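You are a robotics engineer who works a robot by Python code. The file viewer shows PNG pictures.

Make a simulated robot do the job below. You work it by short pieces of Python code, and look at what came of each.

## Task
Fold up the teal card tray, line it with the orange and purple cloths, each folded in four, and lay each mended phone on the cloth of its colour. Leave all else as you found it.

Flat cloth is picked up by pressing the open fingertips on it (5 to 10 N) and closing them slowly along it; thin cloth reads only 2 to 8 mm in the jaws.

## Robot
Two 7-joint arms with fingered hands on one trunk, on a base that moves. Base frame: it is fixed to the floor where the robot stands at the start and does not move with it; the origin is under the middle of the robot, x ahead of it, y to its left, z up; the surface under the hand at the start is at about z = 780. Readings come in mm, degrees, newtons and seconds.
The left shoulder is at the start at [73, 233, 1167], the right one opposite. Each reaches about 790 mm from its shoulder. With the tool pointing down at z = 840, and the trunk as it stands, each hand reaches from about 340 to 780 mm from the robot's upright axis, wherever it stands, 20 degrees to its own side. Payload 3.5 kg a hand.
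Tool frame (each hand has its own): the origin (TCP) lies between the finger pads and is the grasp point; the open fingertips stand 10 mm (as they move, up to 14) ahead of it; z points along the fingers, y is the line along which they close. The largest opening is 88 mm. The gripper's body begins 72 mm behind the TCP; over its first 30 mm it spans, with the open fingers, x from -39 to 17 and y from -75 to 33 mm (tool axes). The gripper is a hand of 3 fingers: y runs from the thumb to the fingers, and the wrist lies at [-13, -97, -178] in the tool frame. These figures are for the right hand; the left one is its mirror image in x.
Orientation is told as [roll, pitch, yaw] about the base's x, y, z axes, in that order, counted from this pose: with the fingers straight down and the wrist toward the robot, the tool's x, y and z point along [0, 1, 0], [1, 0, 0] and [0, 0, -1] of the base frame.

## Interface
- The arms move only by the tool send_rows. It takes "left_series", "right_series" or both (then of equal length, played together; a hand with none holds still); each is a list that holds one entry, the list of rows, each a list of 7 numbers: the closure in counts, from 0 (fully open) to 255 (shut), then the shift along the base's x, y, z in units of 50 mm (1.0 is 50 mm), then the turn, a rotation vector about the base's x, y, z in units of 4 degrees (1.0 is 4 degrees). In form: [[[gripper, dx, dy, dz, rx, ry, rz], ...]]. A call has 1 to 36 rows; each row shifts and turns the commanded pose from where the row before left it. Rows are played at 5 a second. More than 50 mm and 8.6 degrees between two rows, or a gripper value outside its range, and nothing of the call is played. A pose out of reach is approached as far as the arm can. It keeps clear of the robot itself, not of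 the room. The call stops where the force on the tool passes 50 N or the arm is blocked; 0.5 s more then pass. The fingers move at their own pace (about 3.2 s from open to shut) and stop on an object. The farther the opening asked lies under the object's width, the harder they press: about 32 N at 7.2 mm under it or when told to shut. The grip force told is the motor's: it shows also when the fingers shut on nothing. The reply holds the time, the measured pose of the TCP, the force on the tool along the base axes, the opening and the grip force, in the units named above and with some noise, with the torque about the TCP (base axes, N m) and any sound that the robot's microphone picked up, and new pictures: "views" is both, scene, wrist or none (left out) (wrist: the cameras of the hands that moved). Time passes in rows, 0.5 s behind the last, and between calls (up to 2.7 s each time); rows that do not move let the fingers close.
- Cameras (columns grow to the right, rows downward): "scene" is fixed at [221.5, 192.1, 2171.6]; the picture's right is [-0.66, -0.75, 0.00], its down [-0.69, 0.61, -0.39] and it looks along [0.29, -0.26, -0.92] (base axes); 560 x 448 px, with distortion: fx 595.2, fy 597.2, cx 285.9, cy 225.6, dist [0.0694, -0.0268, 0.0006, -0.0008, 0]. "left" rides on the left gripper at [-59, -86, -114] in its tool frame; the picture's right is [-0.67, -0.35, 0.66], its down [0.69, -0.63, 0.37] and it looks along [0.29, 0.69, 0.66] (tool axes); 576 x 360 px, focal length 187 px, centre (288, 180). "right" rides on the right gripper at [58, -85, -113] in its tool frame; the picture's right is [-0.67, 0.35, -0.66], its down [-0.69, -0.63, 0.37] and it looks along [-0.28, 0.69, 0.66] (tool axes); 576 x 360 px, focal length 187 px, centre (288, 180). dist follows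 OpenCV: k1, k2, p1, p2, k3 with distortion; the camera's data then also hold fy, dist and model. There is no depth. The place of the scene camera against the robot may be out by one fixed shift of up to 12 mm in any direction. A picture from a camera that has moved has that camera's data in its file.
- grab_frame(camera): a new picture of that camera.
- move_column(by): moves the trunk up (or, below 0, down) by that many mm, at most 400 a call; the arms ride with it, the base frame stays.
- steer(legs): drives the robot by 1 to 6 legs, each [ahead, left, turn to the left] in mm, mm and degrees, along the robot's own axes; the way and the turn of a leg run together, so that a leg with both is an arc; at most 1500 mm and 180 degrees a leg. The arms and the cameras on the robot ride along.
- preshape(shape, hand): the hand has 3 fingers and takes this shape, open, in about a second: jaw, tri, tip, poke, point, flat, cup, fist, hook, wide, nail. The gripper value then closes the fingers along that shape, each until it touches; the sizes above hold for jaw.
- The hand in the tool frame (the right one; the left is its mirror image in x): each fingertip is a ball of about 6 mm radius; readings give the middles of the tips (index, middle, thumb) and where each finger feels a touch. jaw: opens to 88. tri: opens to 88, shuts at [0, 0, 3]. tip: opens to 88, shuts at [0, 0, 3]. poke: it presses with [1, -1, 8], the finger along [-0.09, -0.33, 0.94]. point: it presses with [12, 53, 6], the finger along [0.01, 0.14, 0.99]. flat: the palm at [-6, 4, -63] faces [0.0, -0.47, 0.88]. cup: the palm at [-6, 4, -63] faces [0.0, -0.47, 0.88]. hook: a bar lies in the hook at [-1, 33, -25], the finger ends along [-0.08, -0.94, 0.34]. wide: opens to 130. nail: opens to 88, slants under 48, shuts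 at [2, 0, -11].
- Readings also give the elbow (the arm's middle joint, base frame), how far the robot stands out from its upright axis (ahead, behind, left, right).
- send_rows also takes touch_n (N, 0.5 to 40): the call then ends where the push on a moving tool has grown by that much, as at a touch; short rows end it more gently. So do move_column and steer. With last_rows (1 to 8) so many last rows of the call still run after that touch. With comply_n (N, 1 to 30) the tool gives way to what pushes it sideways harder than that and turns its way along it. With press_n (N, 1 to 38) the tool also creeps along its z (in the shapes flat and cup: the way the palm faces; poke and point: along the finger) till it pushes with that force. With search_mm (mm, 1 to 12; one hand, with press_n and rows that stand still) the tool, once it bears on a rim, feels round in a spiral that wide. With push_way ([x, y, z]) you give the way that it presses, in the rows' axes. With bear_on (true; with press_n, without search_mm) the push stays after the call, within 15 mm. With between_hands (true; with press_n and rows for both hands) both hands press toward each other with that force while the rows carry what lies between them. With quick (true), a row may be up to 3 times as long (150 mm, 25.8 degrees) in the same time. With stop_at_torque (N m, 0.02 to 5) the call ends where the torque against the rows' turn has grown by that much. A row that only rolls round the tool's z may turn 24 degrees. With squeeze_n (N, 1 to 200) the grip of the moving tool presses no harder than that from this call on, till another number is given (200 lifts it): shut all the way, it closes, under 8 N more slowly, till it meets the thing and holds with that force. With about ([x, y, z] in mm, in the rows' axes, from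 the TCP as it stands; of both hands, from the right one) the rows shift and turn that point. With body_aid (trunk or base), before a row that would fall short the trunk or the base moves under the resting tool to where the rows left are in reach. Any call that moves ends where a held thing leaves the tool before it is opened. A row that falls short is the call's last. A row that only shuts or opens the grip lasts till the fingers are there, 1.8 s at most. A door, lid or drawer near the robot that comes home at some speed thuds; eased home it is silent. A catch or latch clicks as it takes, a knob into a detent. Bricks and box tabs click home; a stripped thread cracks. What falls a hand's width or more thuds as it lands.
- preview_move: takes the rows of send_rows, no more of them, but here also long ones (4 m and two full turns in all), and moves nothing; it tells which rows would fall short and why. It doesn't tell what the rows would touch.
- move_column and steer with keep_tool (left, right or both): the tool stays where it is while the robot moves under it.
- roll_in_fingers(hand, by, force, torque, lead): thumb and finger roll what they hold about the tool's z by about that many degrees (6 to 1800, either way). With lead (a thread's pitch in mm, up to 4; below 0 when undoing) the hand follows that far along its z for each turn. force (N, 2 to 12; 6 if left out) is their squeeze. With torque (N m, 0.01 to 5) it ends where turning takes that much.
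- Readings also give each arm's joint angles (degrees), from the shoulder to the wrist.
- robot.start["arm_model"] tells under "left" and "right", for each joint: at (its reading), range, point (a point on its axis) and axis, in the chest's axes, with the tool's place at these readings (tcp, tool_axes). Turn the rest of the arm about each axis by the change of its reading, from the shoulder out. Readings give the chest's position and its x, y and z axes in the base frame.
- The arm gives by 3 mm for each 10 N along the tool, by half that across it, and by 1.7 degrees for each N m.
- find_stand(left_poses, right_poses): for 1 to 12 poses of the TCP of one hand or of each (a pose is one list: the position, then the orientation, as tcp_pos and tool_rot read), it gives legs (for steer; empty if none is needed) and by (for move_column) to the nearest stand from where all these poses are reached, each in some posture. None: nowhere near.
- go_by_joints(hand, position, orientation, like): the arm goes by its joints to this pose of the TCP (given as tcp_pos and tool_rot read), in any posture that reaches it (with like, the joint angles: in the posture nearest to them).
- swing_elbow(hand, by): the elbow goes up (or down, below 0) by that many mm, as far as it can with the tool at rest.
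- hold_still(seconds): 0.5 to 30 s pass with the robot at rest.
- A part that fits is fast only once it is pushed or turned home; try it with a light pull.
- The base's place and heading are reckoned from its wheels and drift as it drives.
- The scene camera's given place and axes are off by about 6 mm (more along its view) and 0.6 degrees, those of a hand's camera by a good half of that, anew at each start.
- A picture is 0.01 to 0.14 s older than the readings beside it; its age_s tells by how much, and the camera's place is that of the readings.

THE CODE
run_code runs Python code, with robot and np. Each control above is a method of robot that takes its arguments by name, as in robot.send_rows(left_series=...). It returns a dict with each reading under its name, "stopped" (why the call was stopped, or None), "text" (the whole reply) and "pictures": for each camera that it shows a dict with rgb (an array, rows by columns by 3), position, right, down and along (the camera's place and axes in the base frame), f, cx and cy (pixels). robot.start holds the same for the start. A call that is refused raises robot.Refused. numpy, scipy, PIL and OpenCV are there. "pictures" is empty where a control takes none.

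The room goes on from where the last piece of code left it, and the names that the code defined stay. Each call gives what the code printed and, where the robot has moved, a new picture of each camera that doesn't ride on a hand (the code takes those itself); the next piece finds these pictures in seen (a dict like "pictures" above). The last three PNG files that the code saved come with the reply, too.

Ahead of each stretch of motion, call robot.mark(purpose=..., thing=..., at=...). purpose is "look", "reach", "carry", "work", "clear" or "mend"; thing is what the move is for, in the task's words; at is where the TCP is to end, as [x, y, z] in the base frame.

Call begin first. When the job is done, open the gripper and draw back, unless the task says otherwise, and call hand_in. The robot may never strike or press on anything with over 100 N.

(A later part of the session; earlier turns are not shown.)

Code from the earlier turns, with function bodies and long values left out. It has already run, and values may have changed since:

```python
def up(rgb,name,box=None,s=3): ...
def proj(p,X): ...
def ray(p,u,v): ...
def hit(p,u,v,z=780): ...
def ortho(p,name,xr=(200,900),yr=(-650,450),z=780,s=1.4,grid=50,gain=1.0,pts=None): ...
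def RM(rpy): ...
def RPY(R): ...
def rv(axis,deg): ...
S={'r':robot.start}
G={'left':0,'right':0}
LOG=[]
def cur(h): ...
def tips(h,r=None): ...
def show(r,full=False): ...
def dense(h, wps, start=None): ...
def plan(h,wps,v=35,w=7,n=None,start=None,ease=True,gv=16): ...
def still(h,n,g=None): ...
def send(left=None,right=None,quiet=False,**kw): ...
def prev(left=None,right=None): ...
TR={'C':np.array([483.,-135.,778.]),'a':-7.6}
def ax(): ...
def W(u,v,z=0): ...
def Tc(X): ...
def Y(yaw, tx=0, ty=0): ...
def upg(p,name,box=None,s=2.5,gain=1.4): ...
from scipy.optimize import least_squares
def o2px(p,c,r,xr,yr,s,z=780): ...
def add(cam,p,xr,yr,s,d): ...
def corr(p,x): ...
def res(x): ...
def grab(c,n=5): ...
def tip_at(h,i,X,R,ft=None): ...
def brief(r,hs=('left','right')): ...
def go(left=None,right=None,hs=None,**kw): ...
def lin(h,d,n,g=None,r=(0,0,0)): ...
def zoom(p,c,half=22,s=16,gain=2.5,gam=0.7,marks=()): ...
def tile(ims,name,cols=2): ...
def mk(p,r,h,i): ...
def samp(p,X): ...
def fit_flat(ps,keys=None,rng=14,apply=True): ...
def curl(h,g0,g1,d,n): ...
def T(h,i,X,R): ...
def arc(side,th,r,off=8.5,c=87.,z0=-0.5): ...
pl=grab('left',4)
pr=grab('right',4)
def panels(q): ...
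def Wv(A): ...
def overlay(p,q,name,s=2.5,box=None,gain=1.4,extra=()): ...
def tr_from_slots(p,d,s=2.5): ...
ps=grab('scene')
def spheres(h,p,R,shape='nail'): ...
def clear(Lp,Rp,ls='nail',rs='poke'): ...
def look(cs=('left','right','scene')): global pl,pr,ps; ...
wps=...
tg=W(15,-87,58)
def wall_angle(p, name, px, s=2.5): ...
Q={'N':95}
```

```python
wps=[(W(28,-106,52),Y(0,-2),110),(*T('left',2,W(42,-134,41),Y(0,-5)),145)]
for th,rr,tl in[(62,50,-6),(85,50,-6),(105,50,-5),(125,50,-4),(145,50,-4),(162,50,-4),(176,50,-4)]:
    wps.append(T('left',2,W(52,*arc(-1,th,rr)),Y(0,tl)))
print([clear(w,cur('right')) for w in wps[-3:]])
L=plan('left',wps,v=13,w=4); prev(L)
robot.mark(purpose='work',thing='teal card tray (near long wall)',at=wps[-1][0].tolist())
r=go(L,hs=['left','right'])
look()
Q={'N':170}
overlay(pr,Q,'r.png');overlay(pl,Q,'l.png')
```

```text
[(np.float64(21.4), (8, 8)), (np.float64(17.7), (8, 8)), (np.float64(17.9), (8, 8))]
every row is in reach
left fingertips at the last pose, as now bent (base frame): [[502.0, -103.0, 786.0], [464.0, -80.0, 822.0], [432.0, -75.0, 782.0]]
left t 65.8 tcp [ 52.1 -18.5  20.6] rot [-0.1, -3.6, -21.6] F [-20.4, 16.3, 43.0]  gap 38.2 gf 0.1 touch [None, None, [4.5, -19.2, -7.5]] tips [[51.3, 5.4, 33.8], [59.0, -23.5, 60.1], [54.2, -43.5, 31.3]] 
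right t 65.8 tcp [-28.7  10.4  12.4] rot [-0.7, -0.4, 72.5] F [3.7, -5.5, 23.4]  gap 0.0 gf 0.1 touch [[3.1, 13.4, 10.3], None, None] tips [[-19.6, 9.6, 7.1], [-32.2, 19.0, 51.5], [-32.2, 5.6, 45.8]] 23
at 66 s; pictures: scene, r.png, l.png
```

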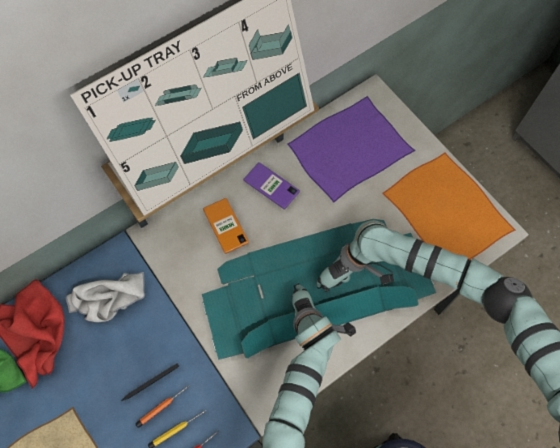

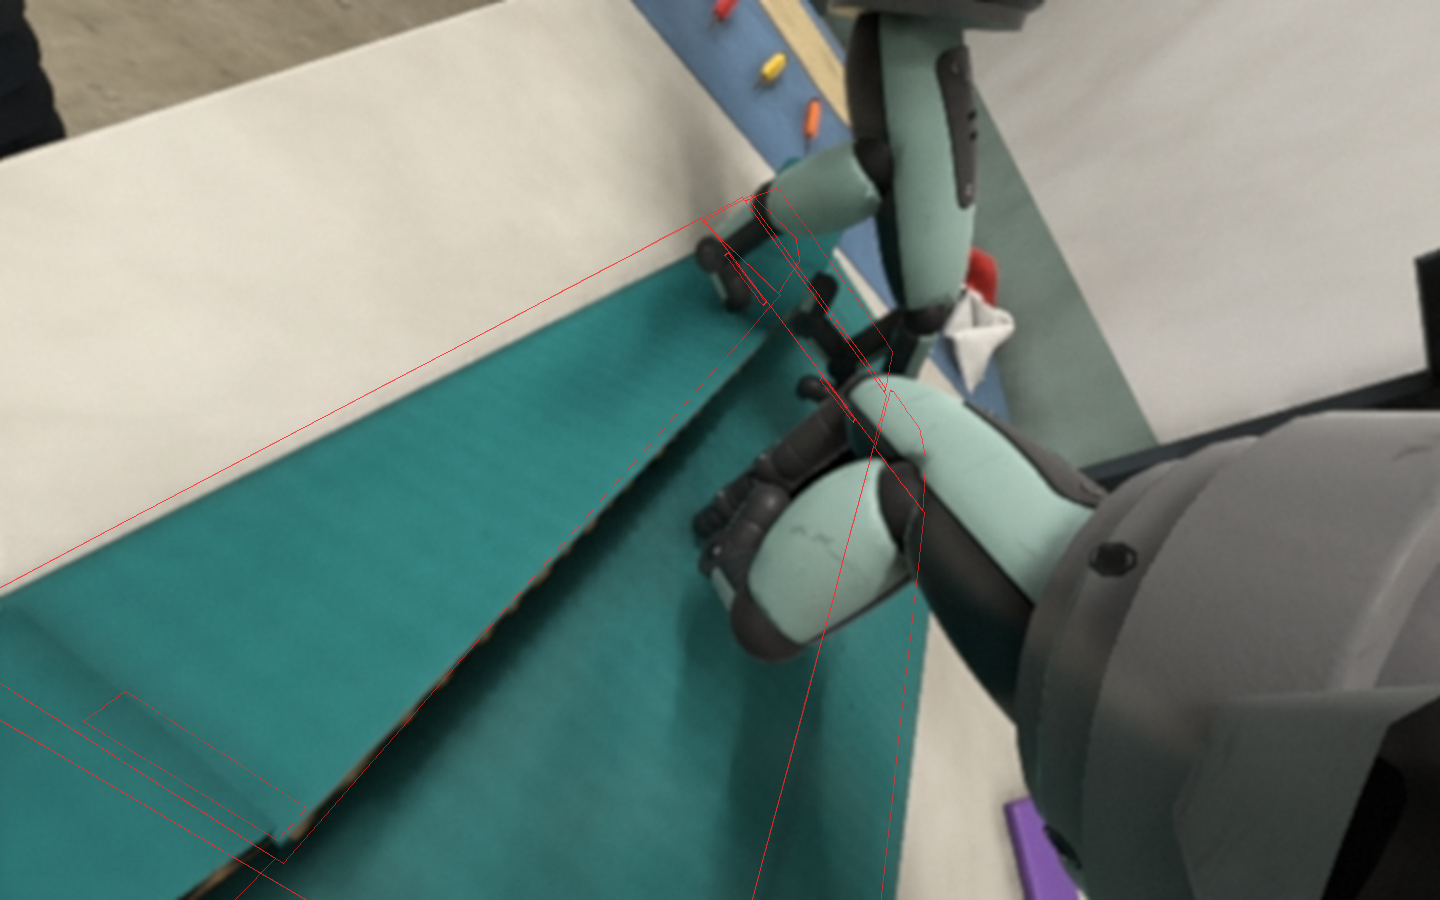

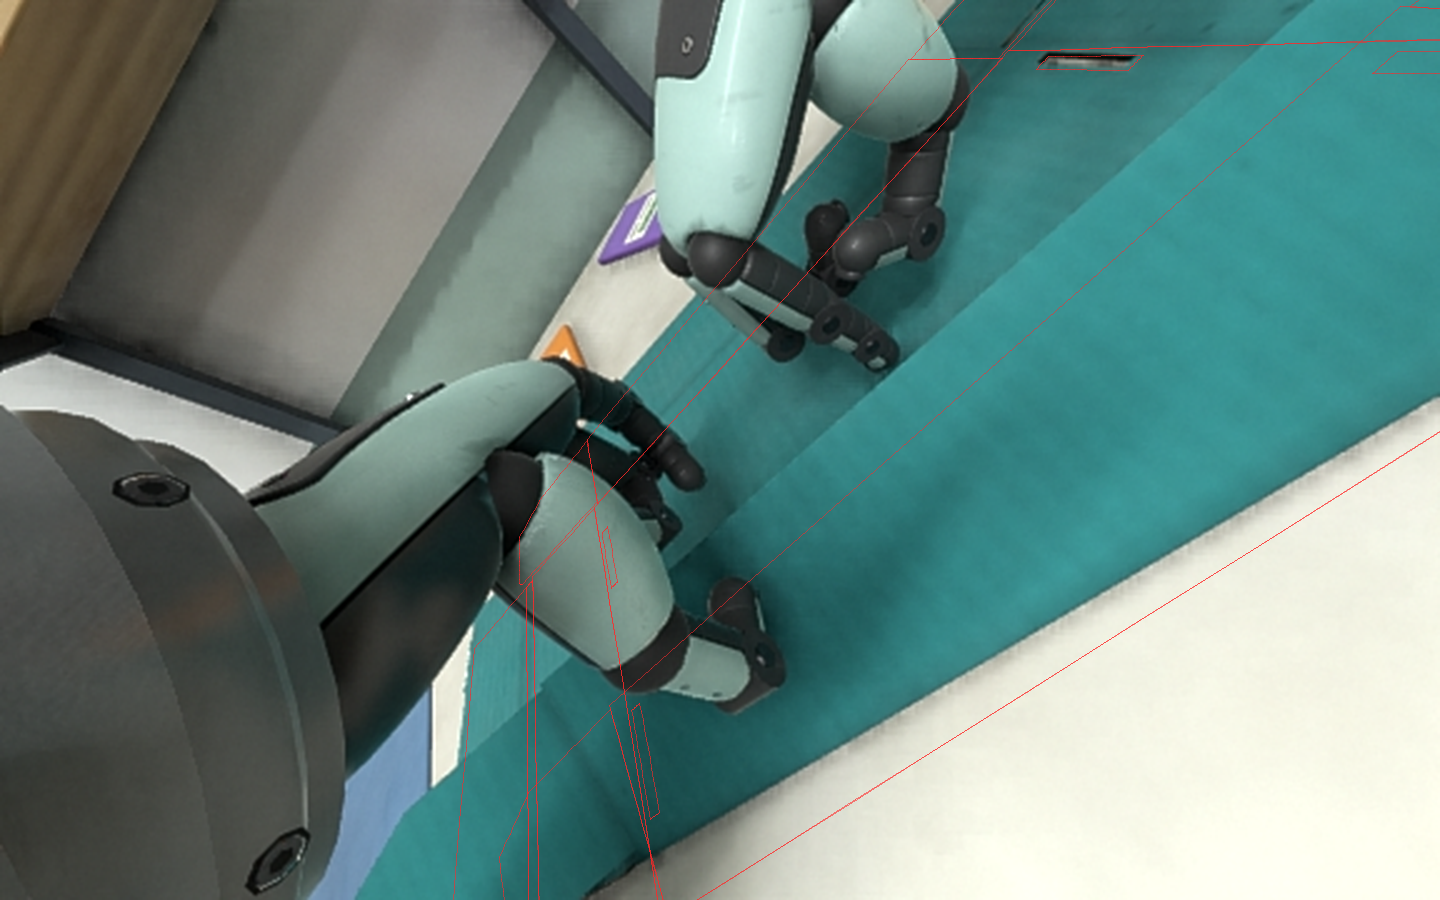

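```python
pk=(pl,pr,ps)
tg=W(22,-84,56)
robot.mark(purpose='clear',thing='teal card tray (near long wall)',at=tg.tolist())
r=go(plan('left',[(W(50,-30,30),Y(0,-3),145),(W(42,-58,42),Y(0,-2),130),(W(30,-80,52),Y(0,0),90),(tg,Y(0,0),60)],v=12),hs=['left','right'])
look()
fit_flat([ps,pl,pr],keys=['far','Lend','Rend','eFL','eFR','LsF','RsF'],rng=18); U,V=ax()
Q={'N':70}
overlay(pr,Q,'r.png');overlay(pl,Q,'l.png'); overlay(pk[2],{'N':140},'s.png',s=5,box=(180,190,460,430))
```

```text
left t 68.5 tcp [ 25.2 -75.8  38.4] rot [0.0, -0.7, -21.2] F [1.8, 2.4, 3.6]  gap 66.8 gf 0.1 touch [None, [9.9, 26.5, -18.7], None] tips [[25.5, -37.3, 38.8], [32.1, -78.9, 78.2], [24.5, -116.8, 37.3]] 
right t 68.5 tcp [-21.4  12.5  11. ] rot [0.1, -0.5, 72.8] F [1.8, 8.2, 18.8]  gap 0.0 gf 0.1 touch [[3.4, 3.3, 9.2], None, None] tips [[-21.6, 10.7, 9.0], [-24.9, 21.6, 49.9], [-25.0, 8.2, 44.5]] 23
n 92 res 0.87 [ 466.2 -144.6  781. ] -24.44
at 69 s; pictures: scene, r.png, l.png, s.png
```

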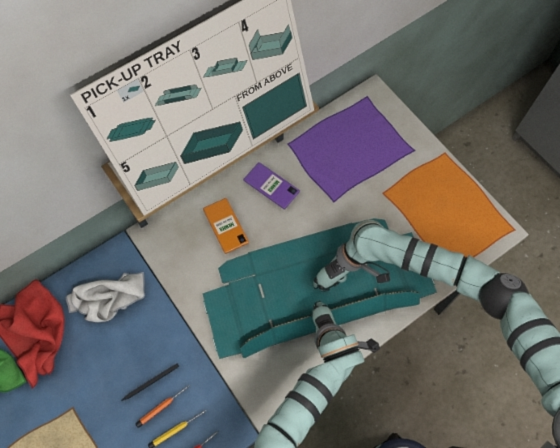

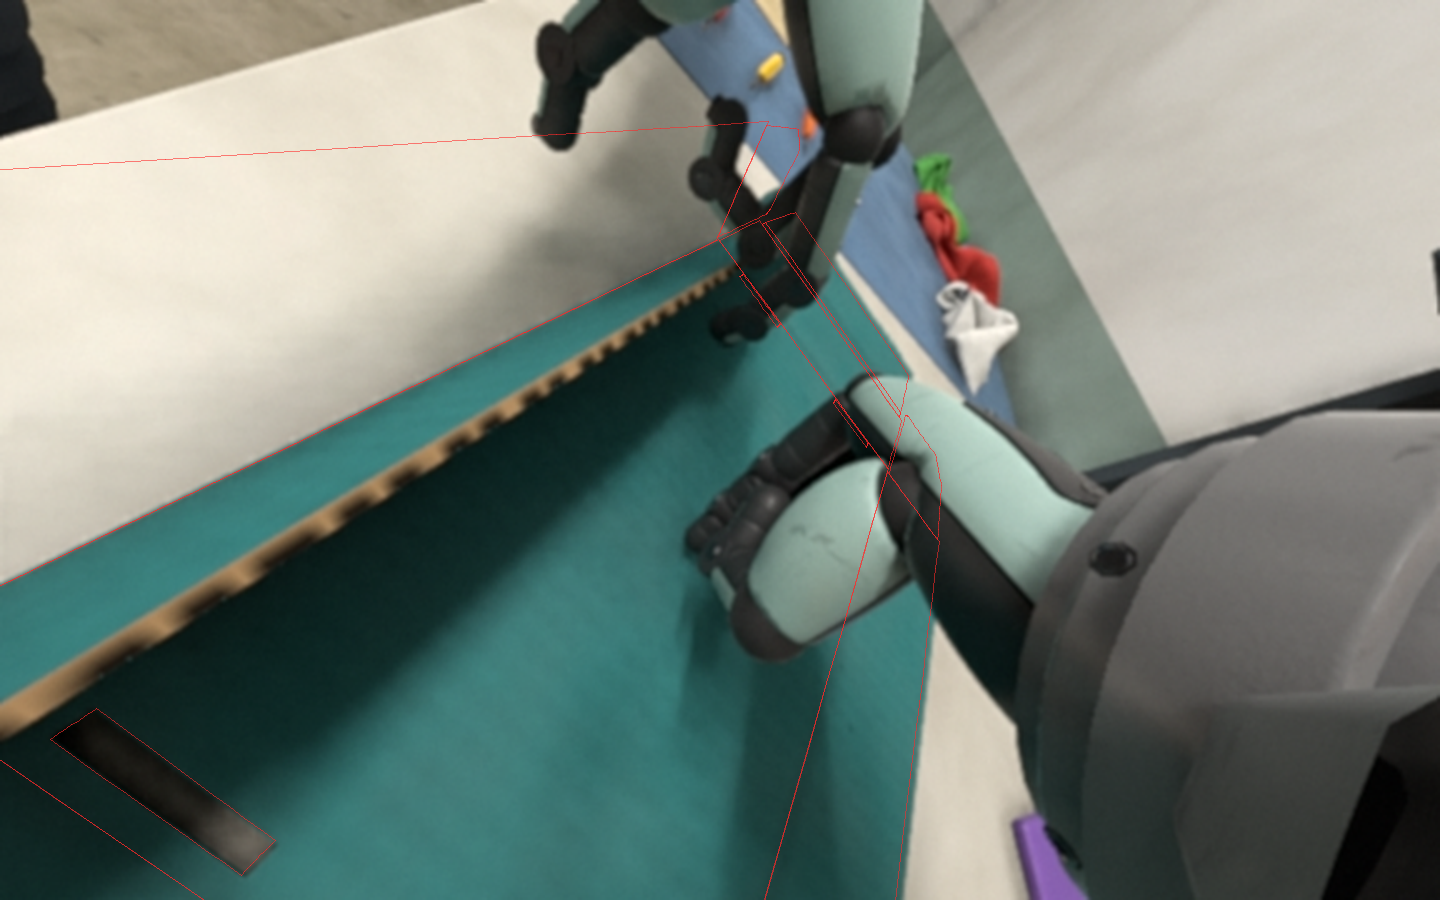

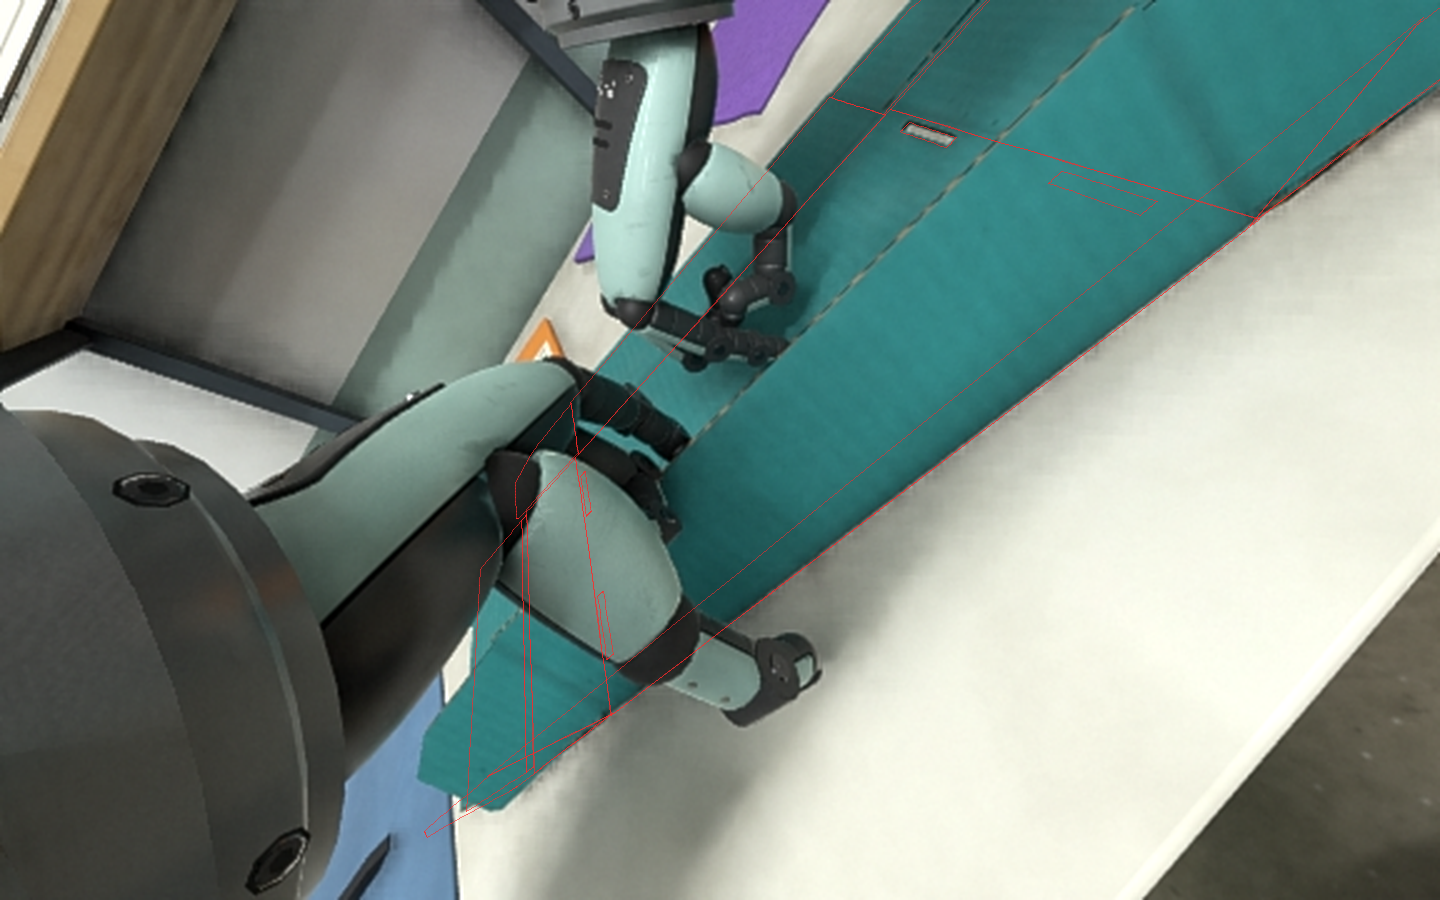

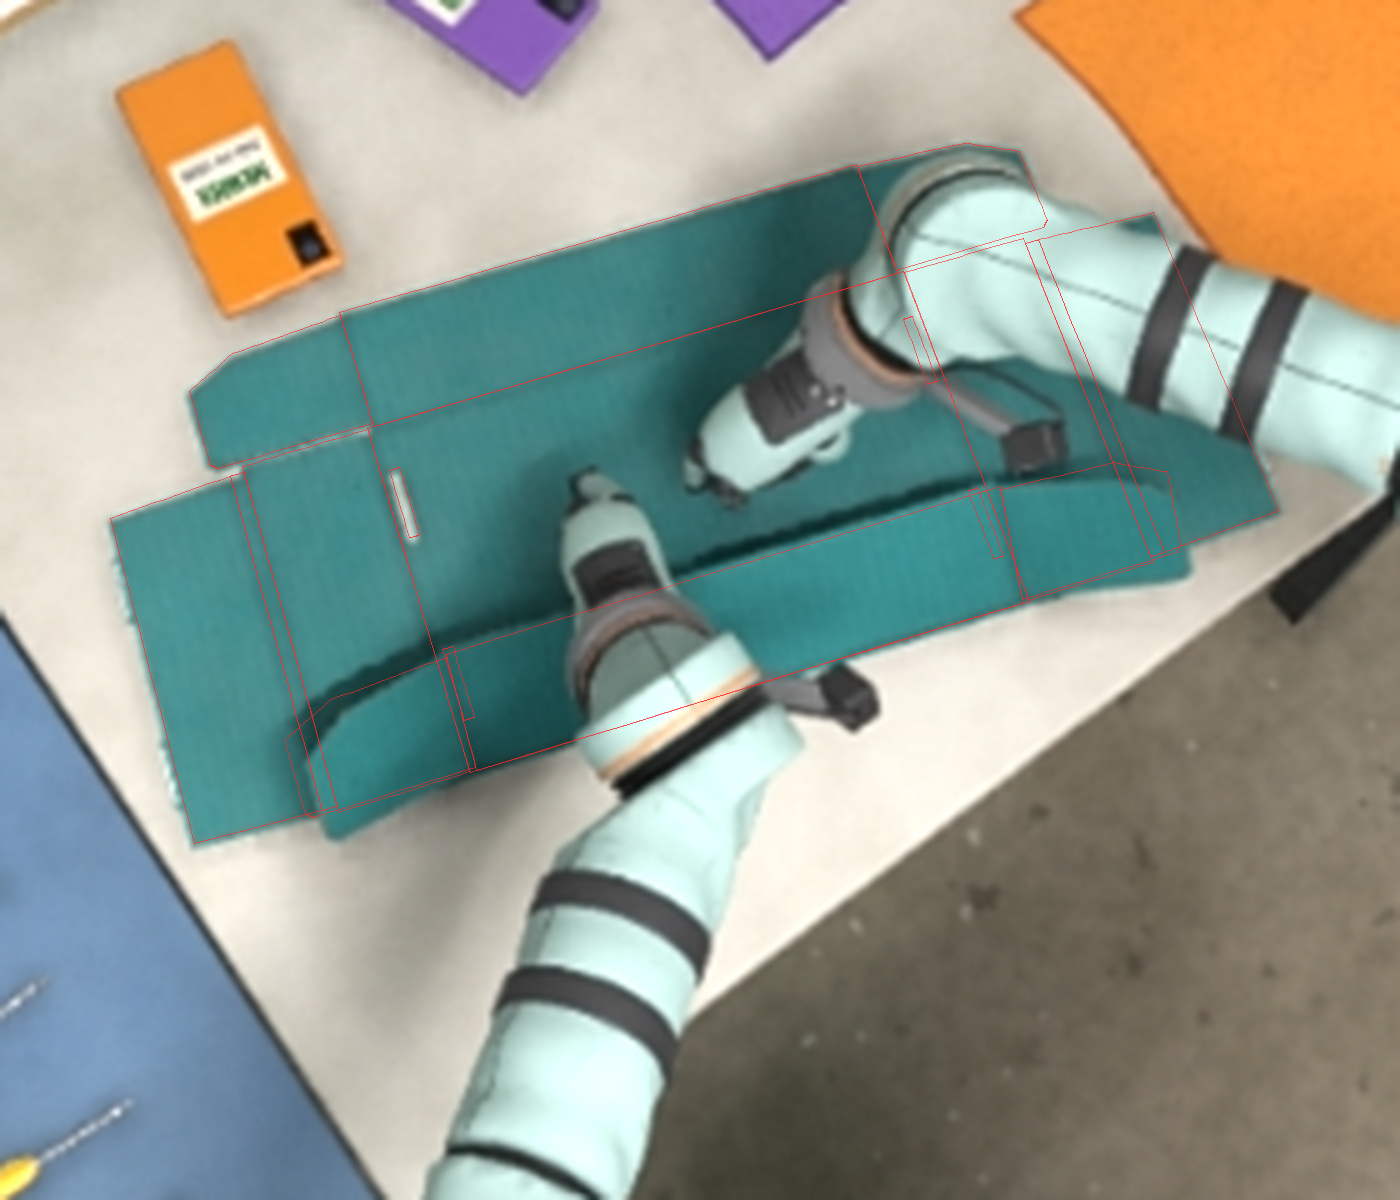

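```python
tg=W(20,-92,68)
robot.mark(purpose='clear',thing='teal card tray (near long wall)',at=tg.tolist())
r=go(plan('left',[(tg,Y(0,0),40)],v=12),hs=['left','right'])
look()
Q={'N':70}
overlay(pr,Q,'r.png');overlay(pl,Q,'l.png'); overlay(ps,Q,'s.png',s=5,box=(180,190,460,430))
```

```text
left t 70.8 tcp [ 16.9 -92.4  65.4] rot [0.0, 0.4, -24.6] F [1.5, 2.5, 0.5]  gap 74.5 gf 0.1 touch None tips [[17.4, -48.6, 61.9], [23.8, -95.5, 104.3], [17.0, -135.5, 63.7]] 
right t 70.8 tcp [-24.    6.6   5.2] rot [0.1, 0.2, 72.7] F [3.4, 3.8, 23.7]  gap 0.0 gf 0.1 touch [[6.7, -10.7, 2.6], None, None] tips [[-35.7, 4.5, 9.9], [-26.5, 15.9, 44.2], [-27.4, 2.5, 38.7]] 23
at 71 s; pictures: scene, r.png, l.png, s.png
```

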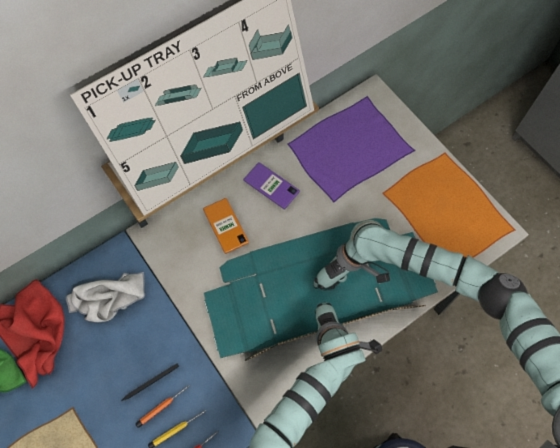

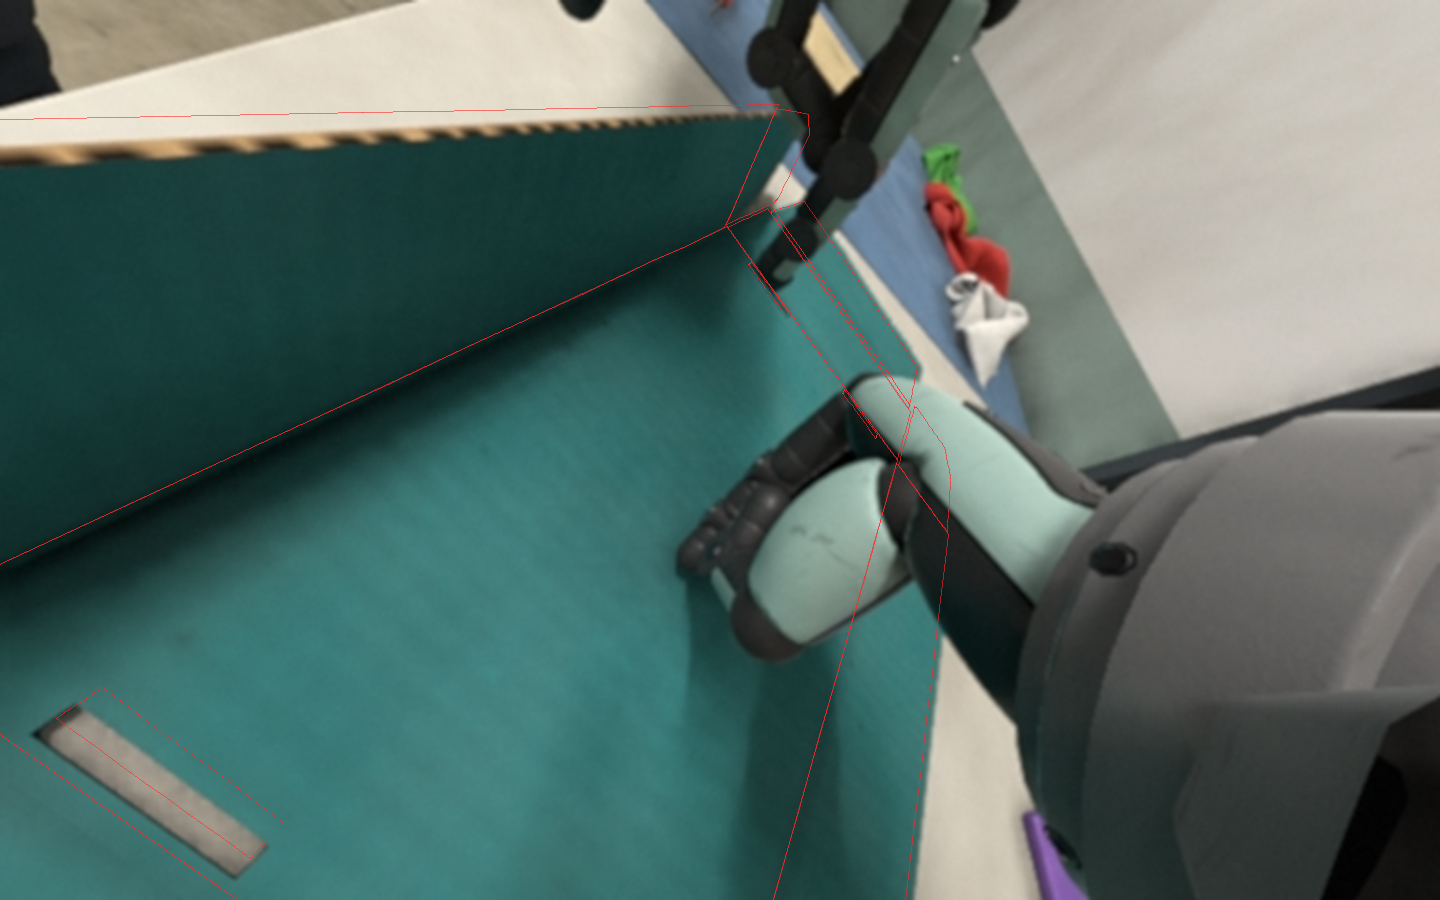

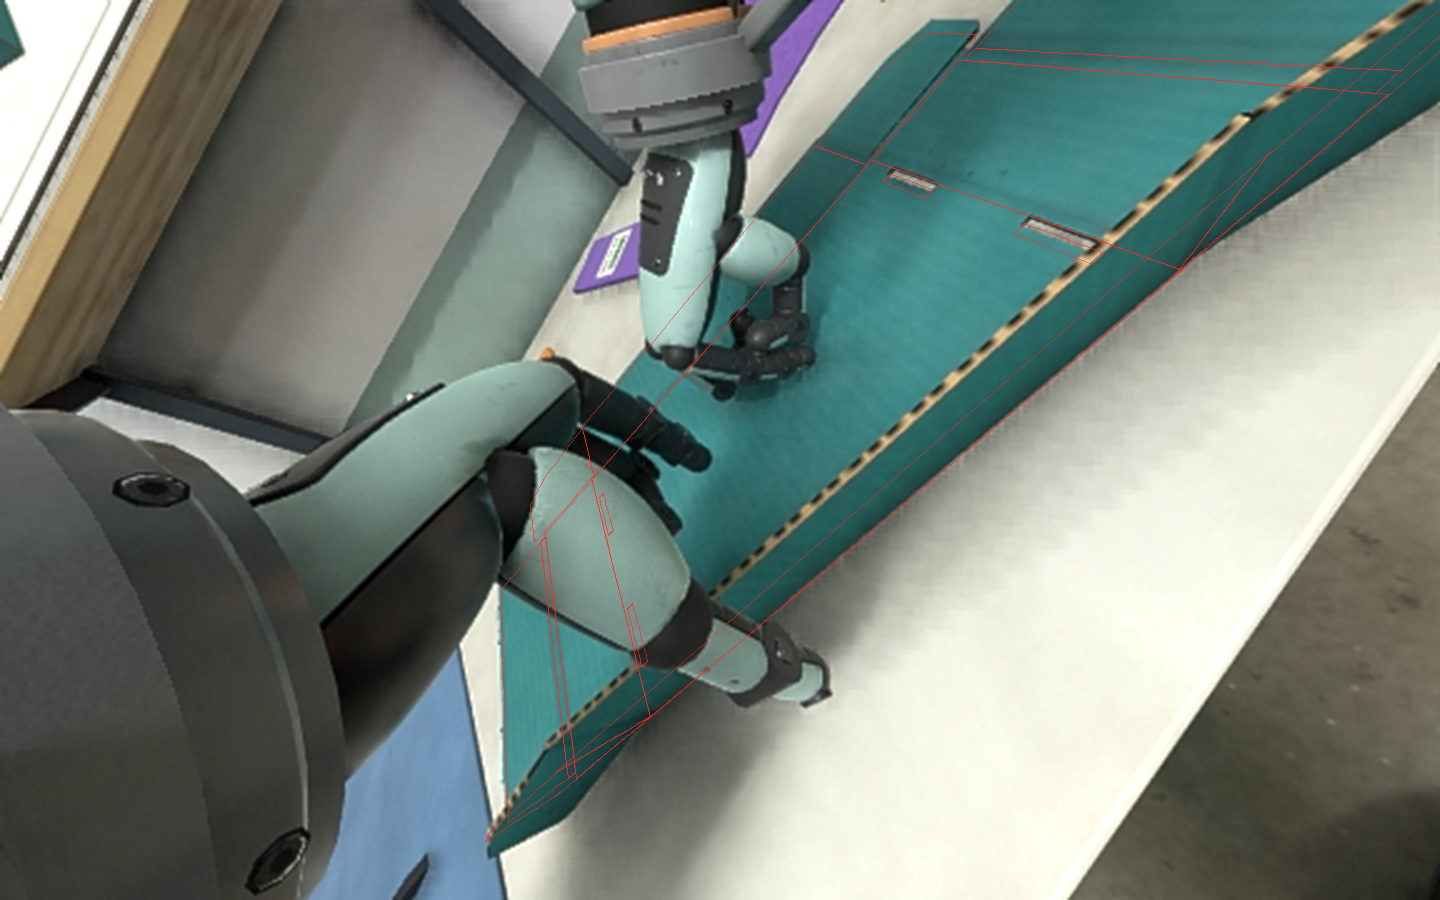

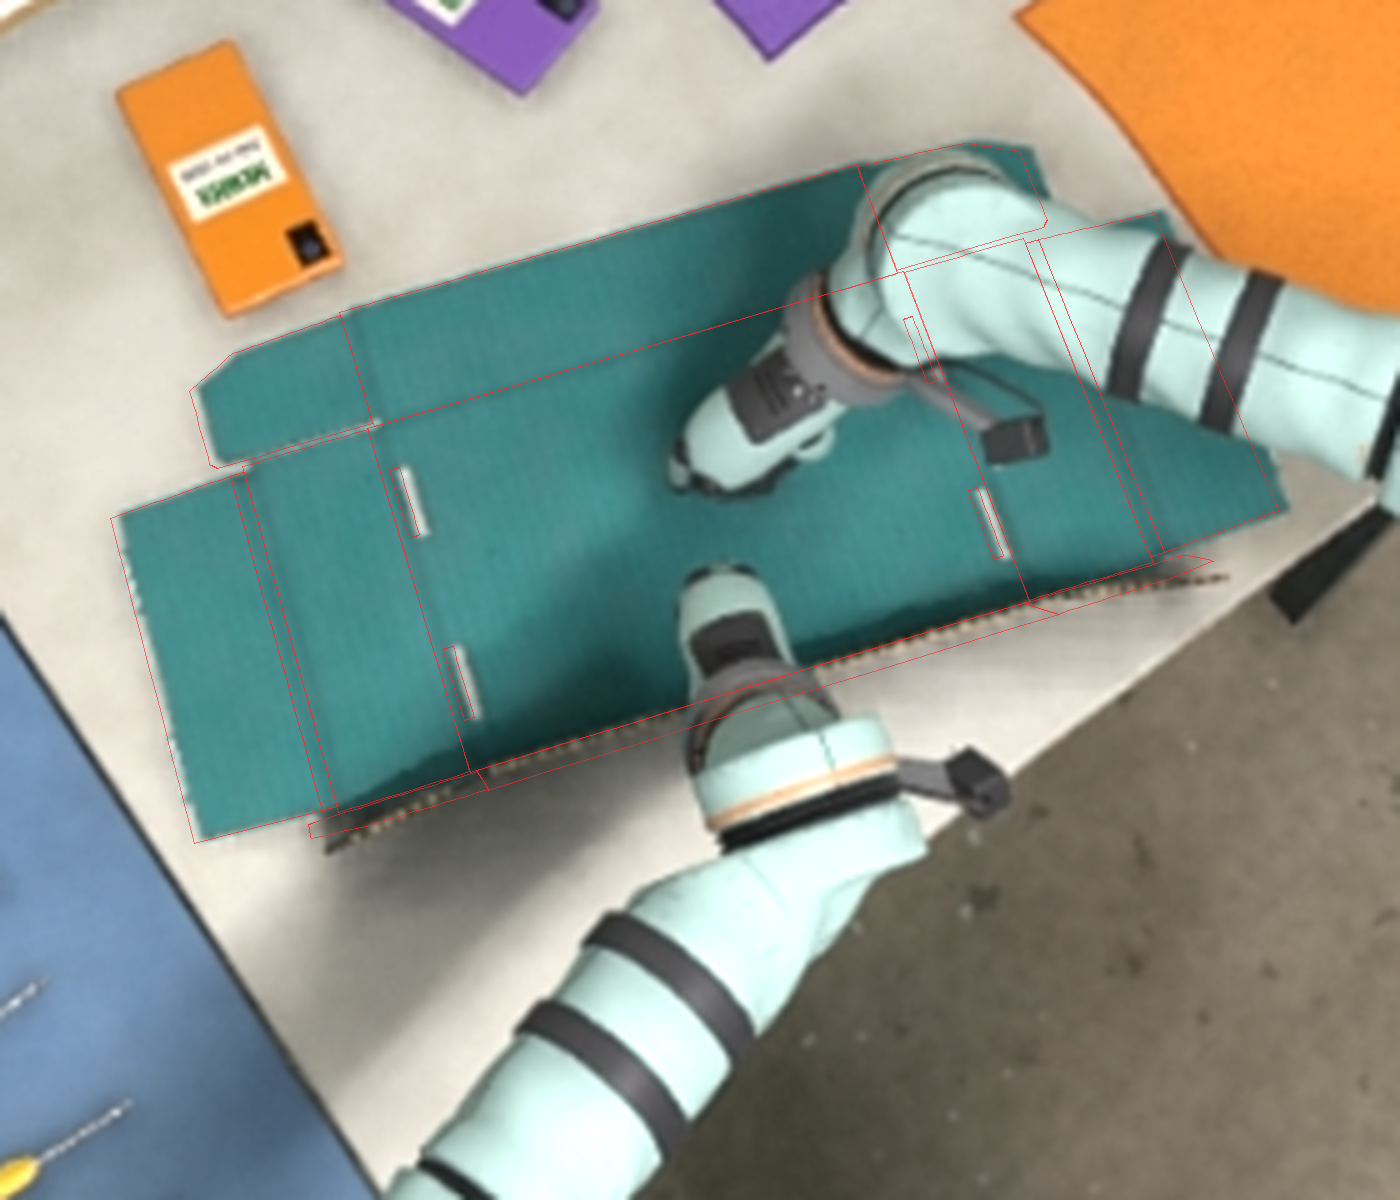

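```python
fit_flat([ps,pl,pr],keys=['far','Lend','Rend','eFL','eFR','LsF','RsF'],rng=10); U,V=ax()
print(wall_angle(pr,'N',(200,148)),wall_angle(pl,'N',(1000,335)))
tg=W(0,*arc(-1,77,38,off=0))
robot.mark(purpose='reach',thing='teal card tray (near long wall)',at=tg.tolist())
S['r']=robot.preshape(shape='jaw',hand='left'); G['left']=0
L=plan('left',[(W(3,-99,52),Y(0,-10),110),(tg,Y(0,-13),205)],n=13)
r=go(L)
r=go(still('left',3,255),squeeze_n=15,hs=['left','right'])
look(['left'])
overlay(pl,{'N':77},'l.png')
```

```text
n 97 res 0.95 [ 465.2 -147.5  781. ] -24.54
[ 75.7 -83.9] [ 79.2 -73.3]
left t 74.8 tcp [ -0.3 -95.4  36.7] rot [0.2, -13.0, -24.5] F [-0.4, 3.2, 1.1]  gap 19.1 gf 0.1 touch None tips [[-5.5, -86.0, 36.9], [8.2, -83.8, 38.0], [-0.9, -105.5, 33.2]] 
left t 77.2 tcp [ -0.2 -95.6  36.8] rot [0.2, -13.0, -24.6] F [-0.2, 1.8, 0.3] [-0.29, 2.73, 0.3] gap 0.0 gf 15.4 touch [[-1.2, -0.2, 2.5], [8.7, 0.5, 2.9], [0.5, -4.1, 2.3]] tips [[-2.0, -91.4, 34.4], [8.6, -91.3, 34.6], [-0.7, -102.5, 32.8]] 
right t 77.2 tcp [-21.1   6.4   5.1] rot [0.2, 0.2, 72.7] F [1.5, 4.7, 23.2] [2.11, 4.28, 22.77] gap 0.0 gf 0.1 touch [[7.1, -11.0, 3.4], None, None] tips [[-32.4, 3.1, 9.4], [-23.6, 15.7, 44.1], [-24.5, 2.3, 38.6]] 23
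at 77 s; pictures: scene, l.png
```

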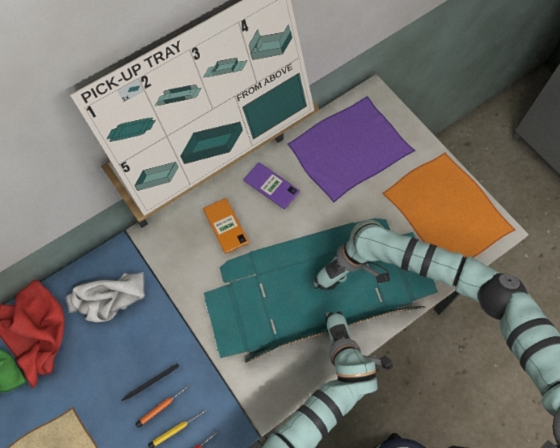

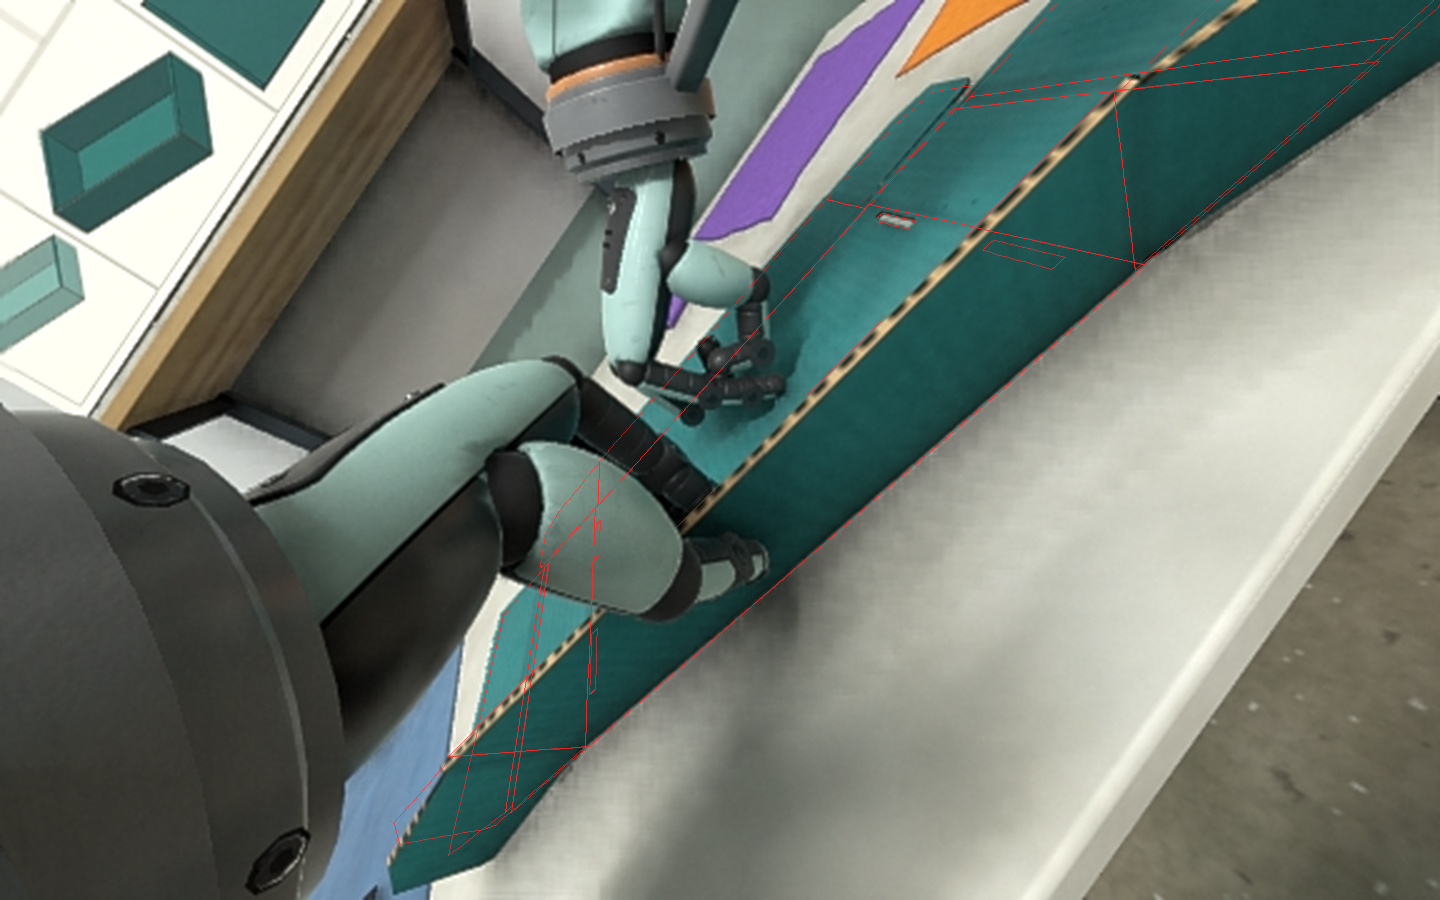

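```python
pL,RL=cur('left'); rel=Tc(pL); T0=dict(C=TR['C'].copy(),a=TR['a'])
TR['C']=np.array([343.5,-121,781]); TR['a']=-5.6; U,V=ax()
RL2=rv([0,0,1],TR['a']-T0['a'])@RL
end=W(*rel)
pR,RR=cur('right')
Rr=plan('right',[(pR+[0,0,45],),(W(-50,160,75),Y(45)),(W(-45,170,65),Y(20))],n=16)
L=still('left',3)+plan('left',[(pL+(end-pL)*0.1+[0,0,5],rv([0,0,1],2)@RL),(pL+(end-pL)*0.85+[0,0,5],rv([0,0,1],16.5)@RL),(end,RL2)],n=13)
prev(L,Rr)
robot.mark(purpose='carry',thing='teal card tray (draw it to the table edge)',at=end.tolist())
r=go(L,Rr)
look()
fit_flat([ps,pl,pr],keys=['far','Lend','Rend','eFL','eFR','LsF','RsF'],rng=18); U,V=ax()
overlay(ps,{'N':77},'s.png',s=4.5,box=(190,210,490,448)); overlay(pl,{'N':77},'l.png')
```

```text
every row is in reach
left fingertips at the last pose, as now bent (base frame): [[252.0, -114.0, 816.0], [254.0, -103.0, 816.0], [242.0, -111.0, 815.0]]
right fingertips at the last pose, as now bent (base frame): [[495.0, -185.0, 839.0], [505.0, -195.0, 874.0], [502.0, -182.0, 869.0]]
left t 81.5 tcp [  0.2 -95.7  37.4] rot [0.1, -13.1, -5.9] F [2.3, 1.7, 1.2]  gap 0.0 gf 14.7 touch [[-5.5, -1.1, 4.1], [9.6, 1.8, 2.9], [-0.2, -2.7, 2.9]] tips [[-6.3, -92.9, 34.9], [10.2, -90.2, 36.3], [-0.3, -102.5, 33.3]] 
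right t 81.5 tcp [-49.5 168.7  54. ] rot [-0.1, 0.1, 14.7] F [1.5, -0.1, -0.4]  gap 0.0 gf 0.1 touch None tips [[-47.4, 168.1, 51.4], [-59.0, 168.3, 93.0], [-46.1, 164.4, 87.5]] 
n 101 res 0.6 [ 342.1 -131.   781. ] -10.9
at 82 s; pictures: scene, s.png, l.png
```

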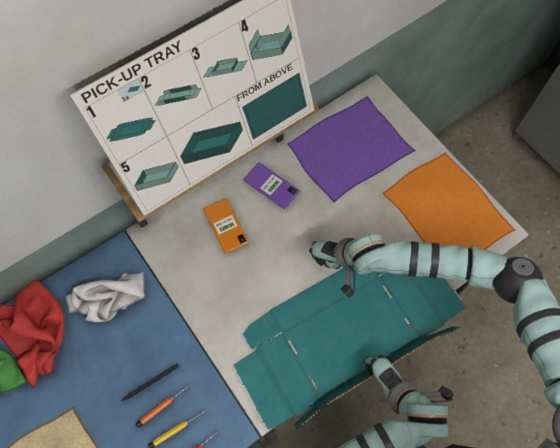

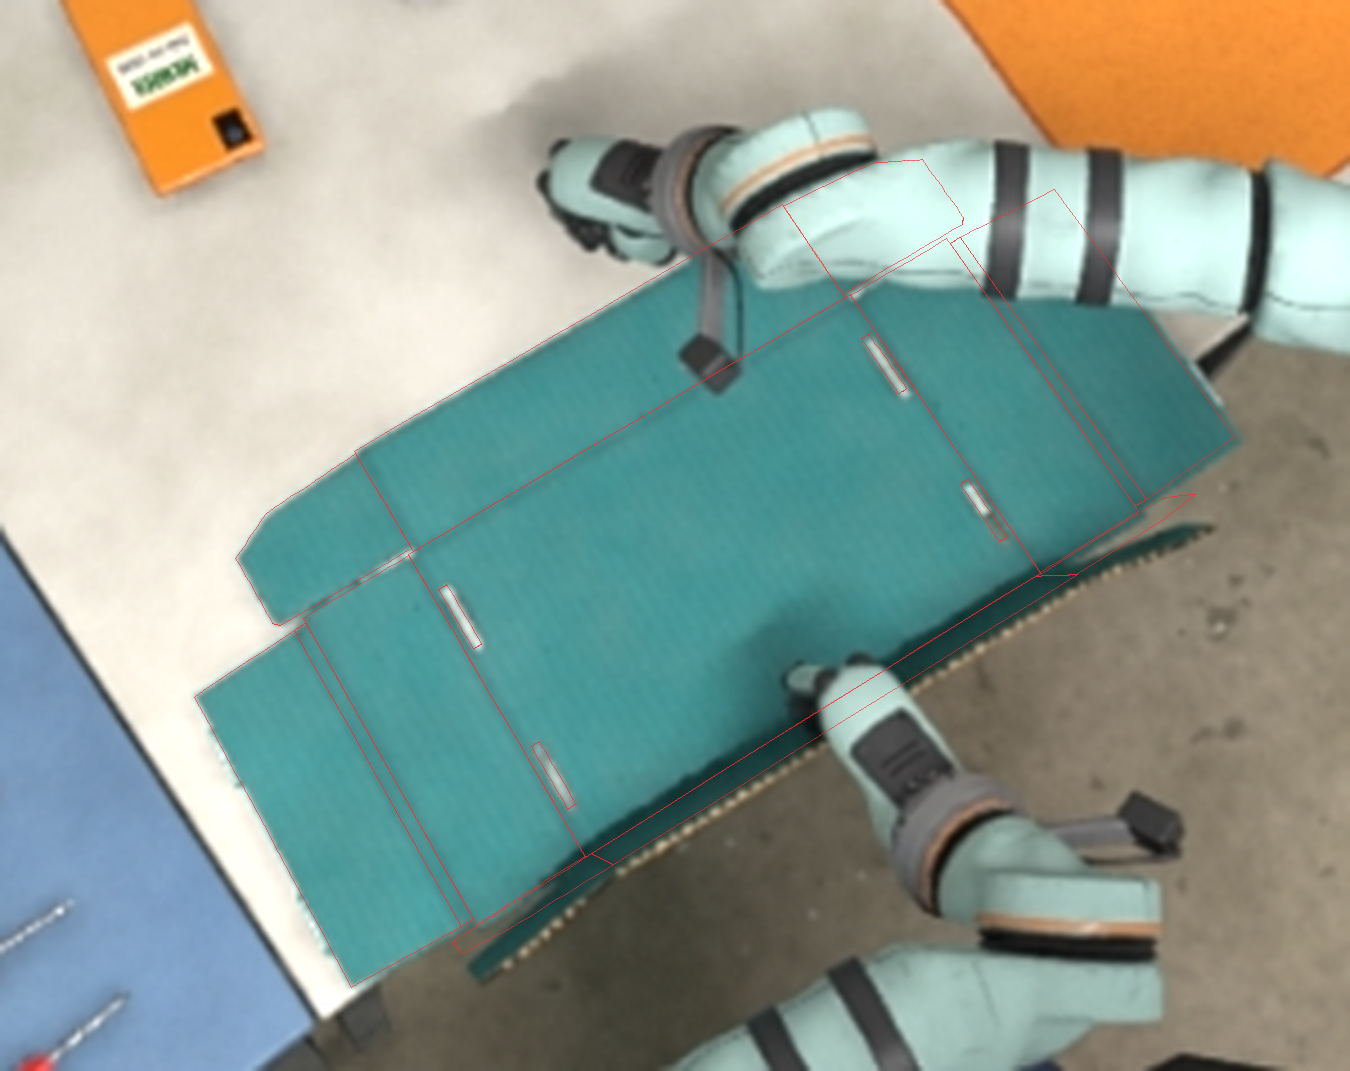

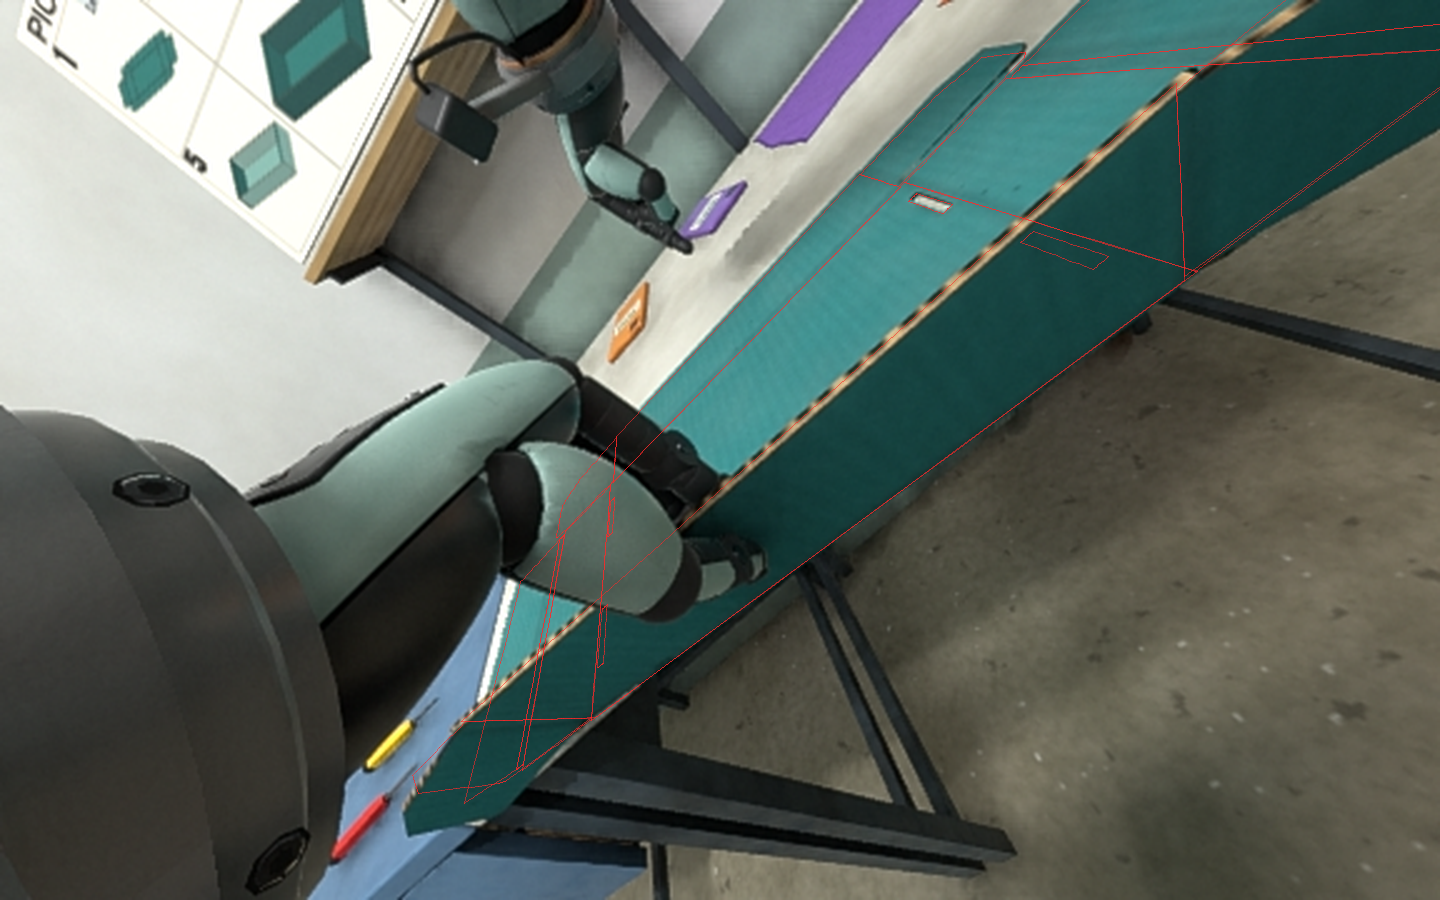

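```python
robot.mark(purpose='work',thing='teal card tray (tip it to raise the far wall)',at=(cur('left')[0]+[-3,0,-6]).tolist())
r=robot.preshape(shape='hook',hand='right'); S['r']=r; G['right']=0; print(r['right_fingertips'],r['right_finger_gap'])
pL,RL=cur('left'); e=np.array([np.sin(np.radians(5.6)),np.cos(np.radians(5.6)),0]); f=np.array([e[1],-e[0],0])
R1=rv([0,0,1],6)@RL
L=plan('left',[(pL,R1),(pL-f*4+[0,0,-6],rv(e,-7)@R1)],v=3,w=2,n=8)
r=go(L,hs=['left','right']); print(r['right_fingertips'])
look()
upg(pl,'l.png');upg(pr,'r.png'); overlay(ps,{'N':77},'s.png',s=4.5,box=(190,210,490,448))
```

```text
[[7.5, 30.2, -12.1], [-9.3, 32.6, -7.7], [40.9, 40.5, -34.8]] 40.0
left t 85.1 tcp [  0.7 -99.8  32.1] rot [-0.6, -20.0, 0.5] F [1.1, -0.4, 2.7]  gap 0.0 gf 15.0 touch [[-4.9, -1.0, 4.1], [8.8, 0.7, 3.0], [-0.8, -4.2, 1.8]] tips [[-3.6, -95.7, 29.9], [11.1, -95.9, 30.6], [-1.0, -105.9, 27.3]] 
right t 85.1 tcp [-23.8 171.9  54. ] rot [-0.1, 0.1, 14.7] F [1.6, -0.3, -0.5]  gap 40.0 gf 0.0 touch None tips [[-5.4, 194.2, 67.6], [-18.5, 203.9, 61.7], [31.0, 190.5, 89.4]] 
[[7.0, 28.1, -13.7], [-9.0, 31.1, -7.7], [41.4, 40.4, -35.5]]
at 85 s; pictures: scene, l.png, r.png, s.png
```

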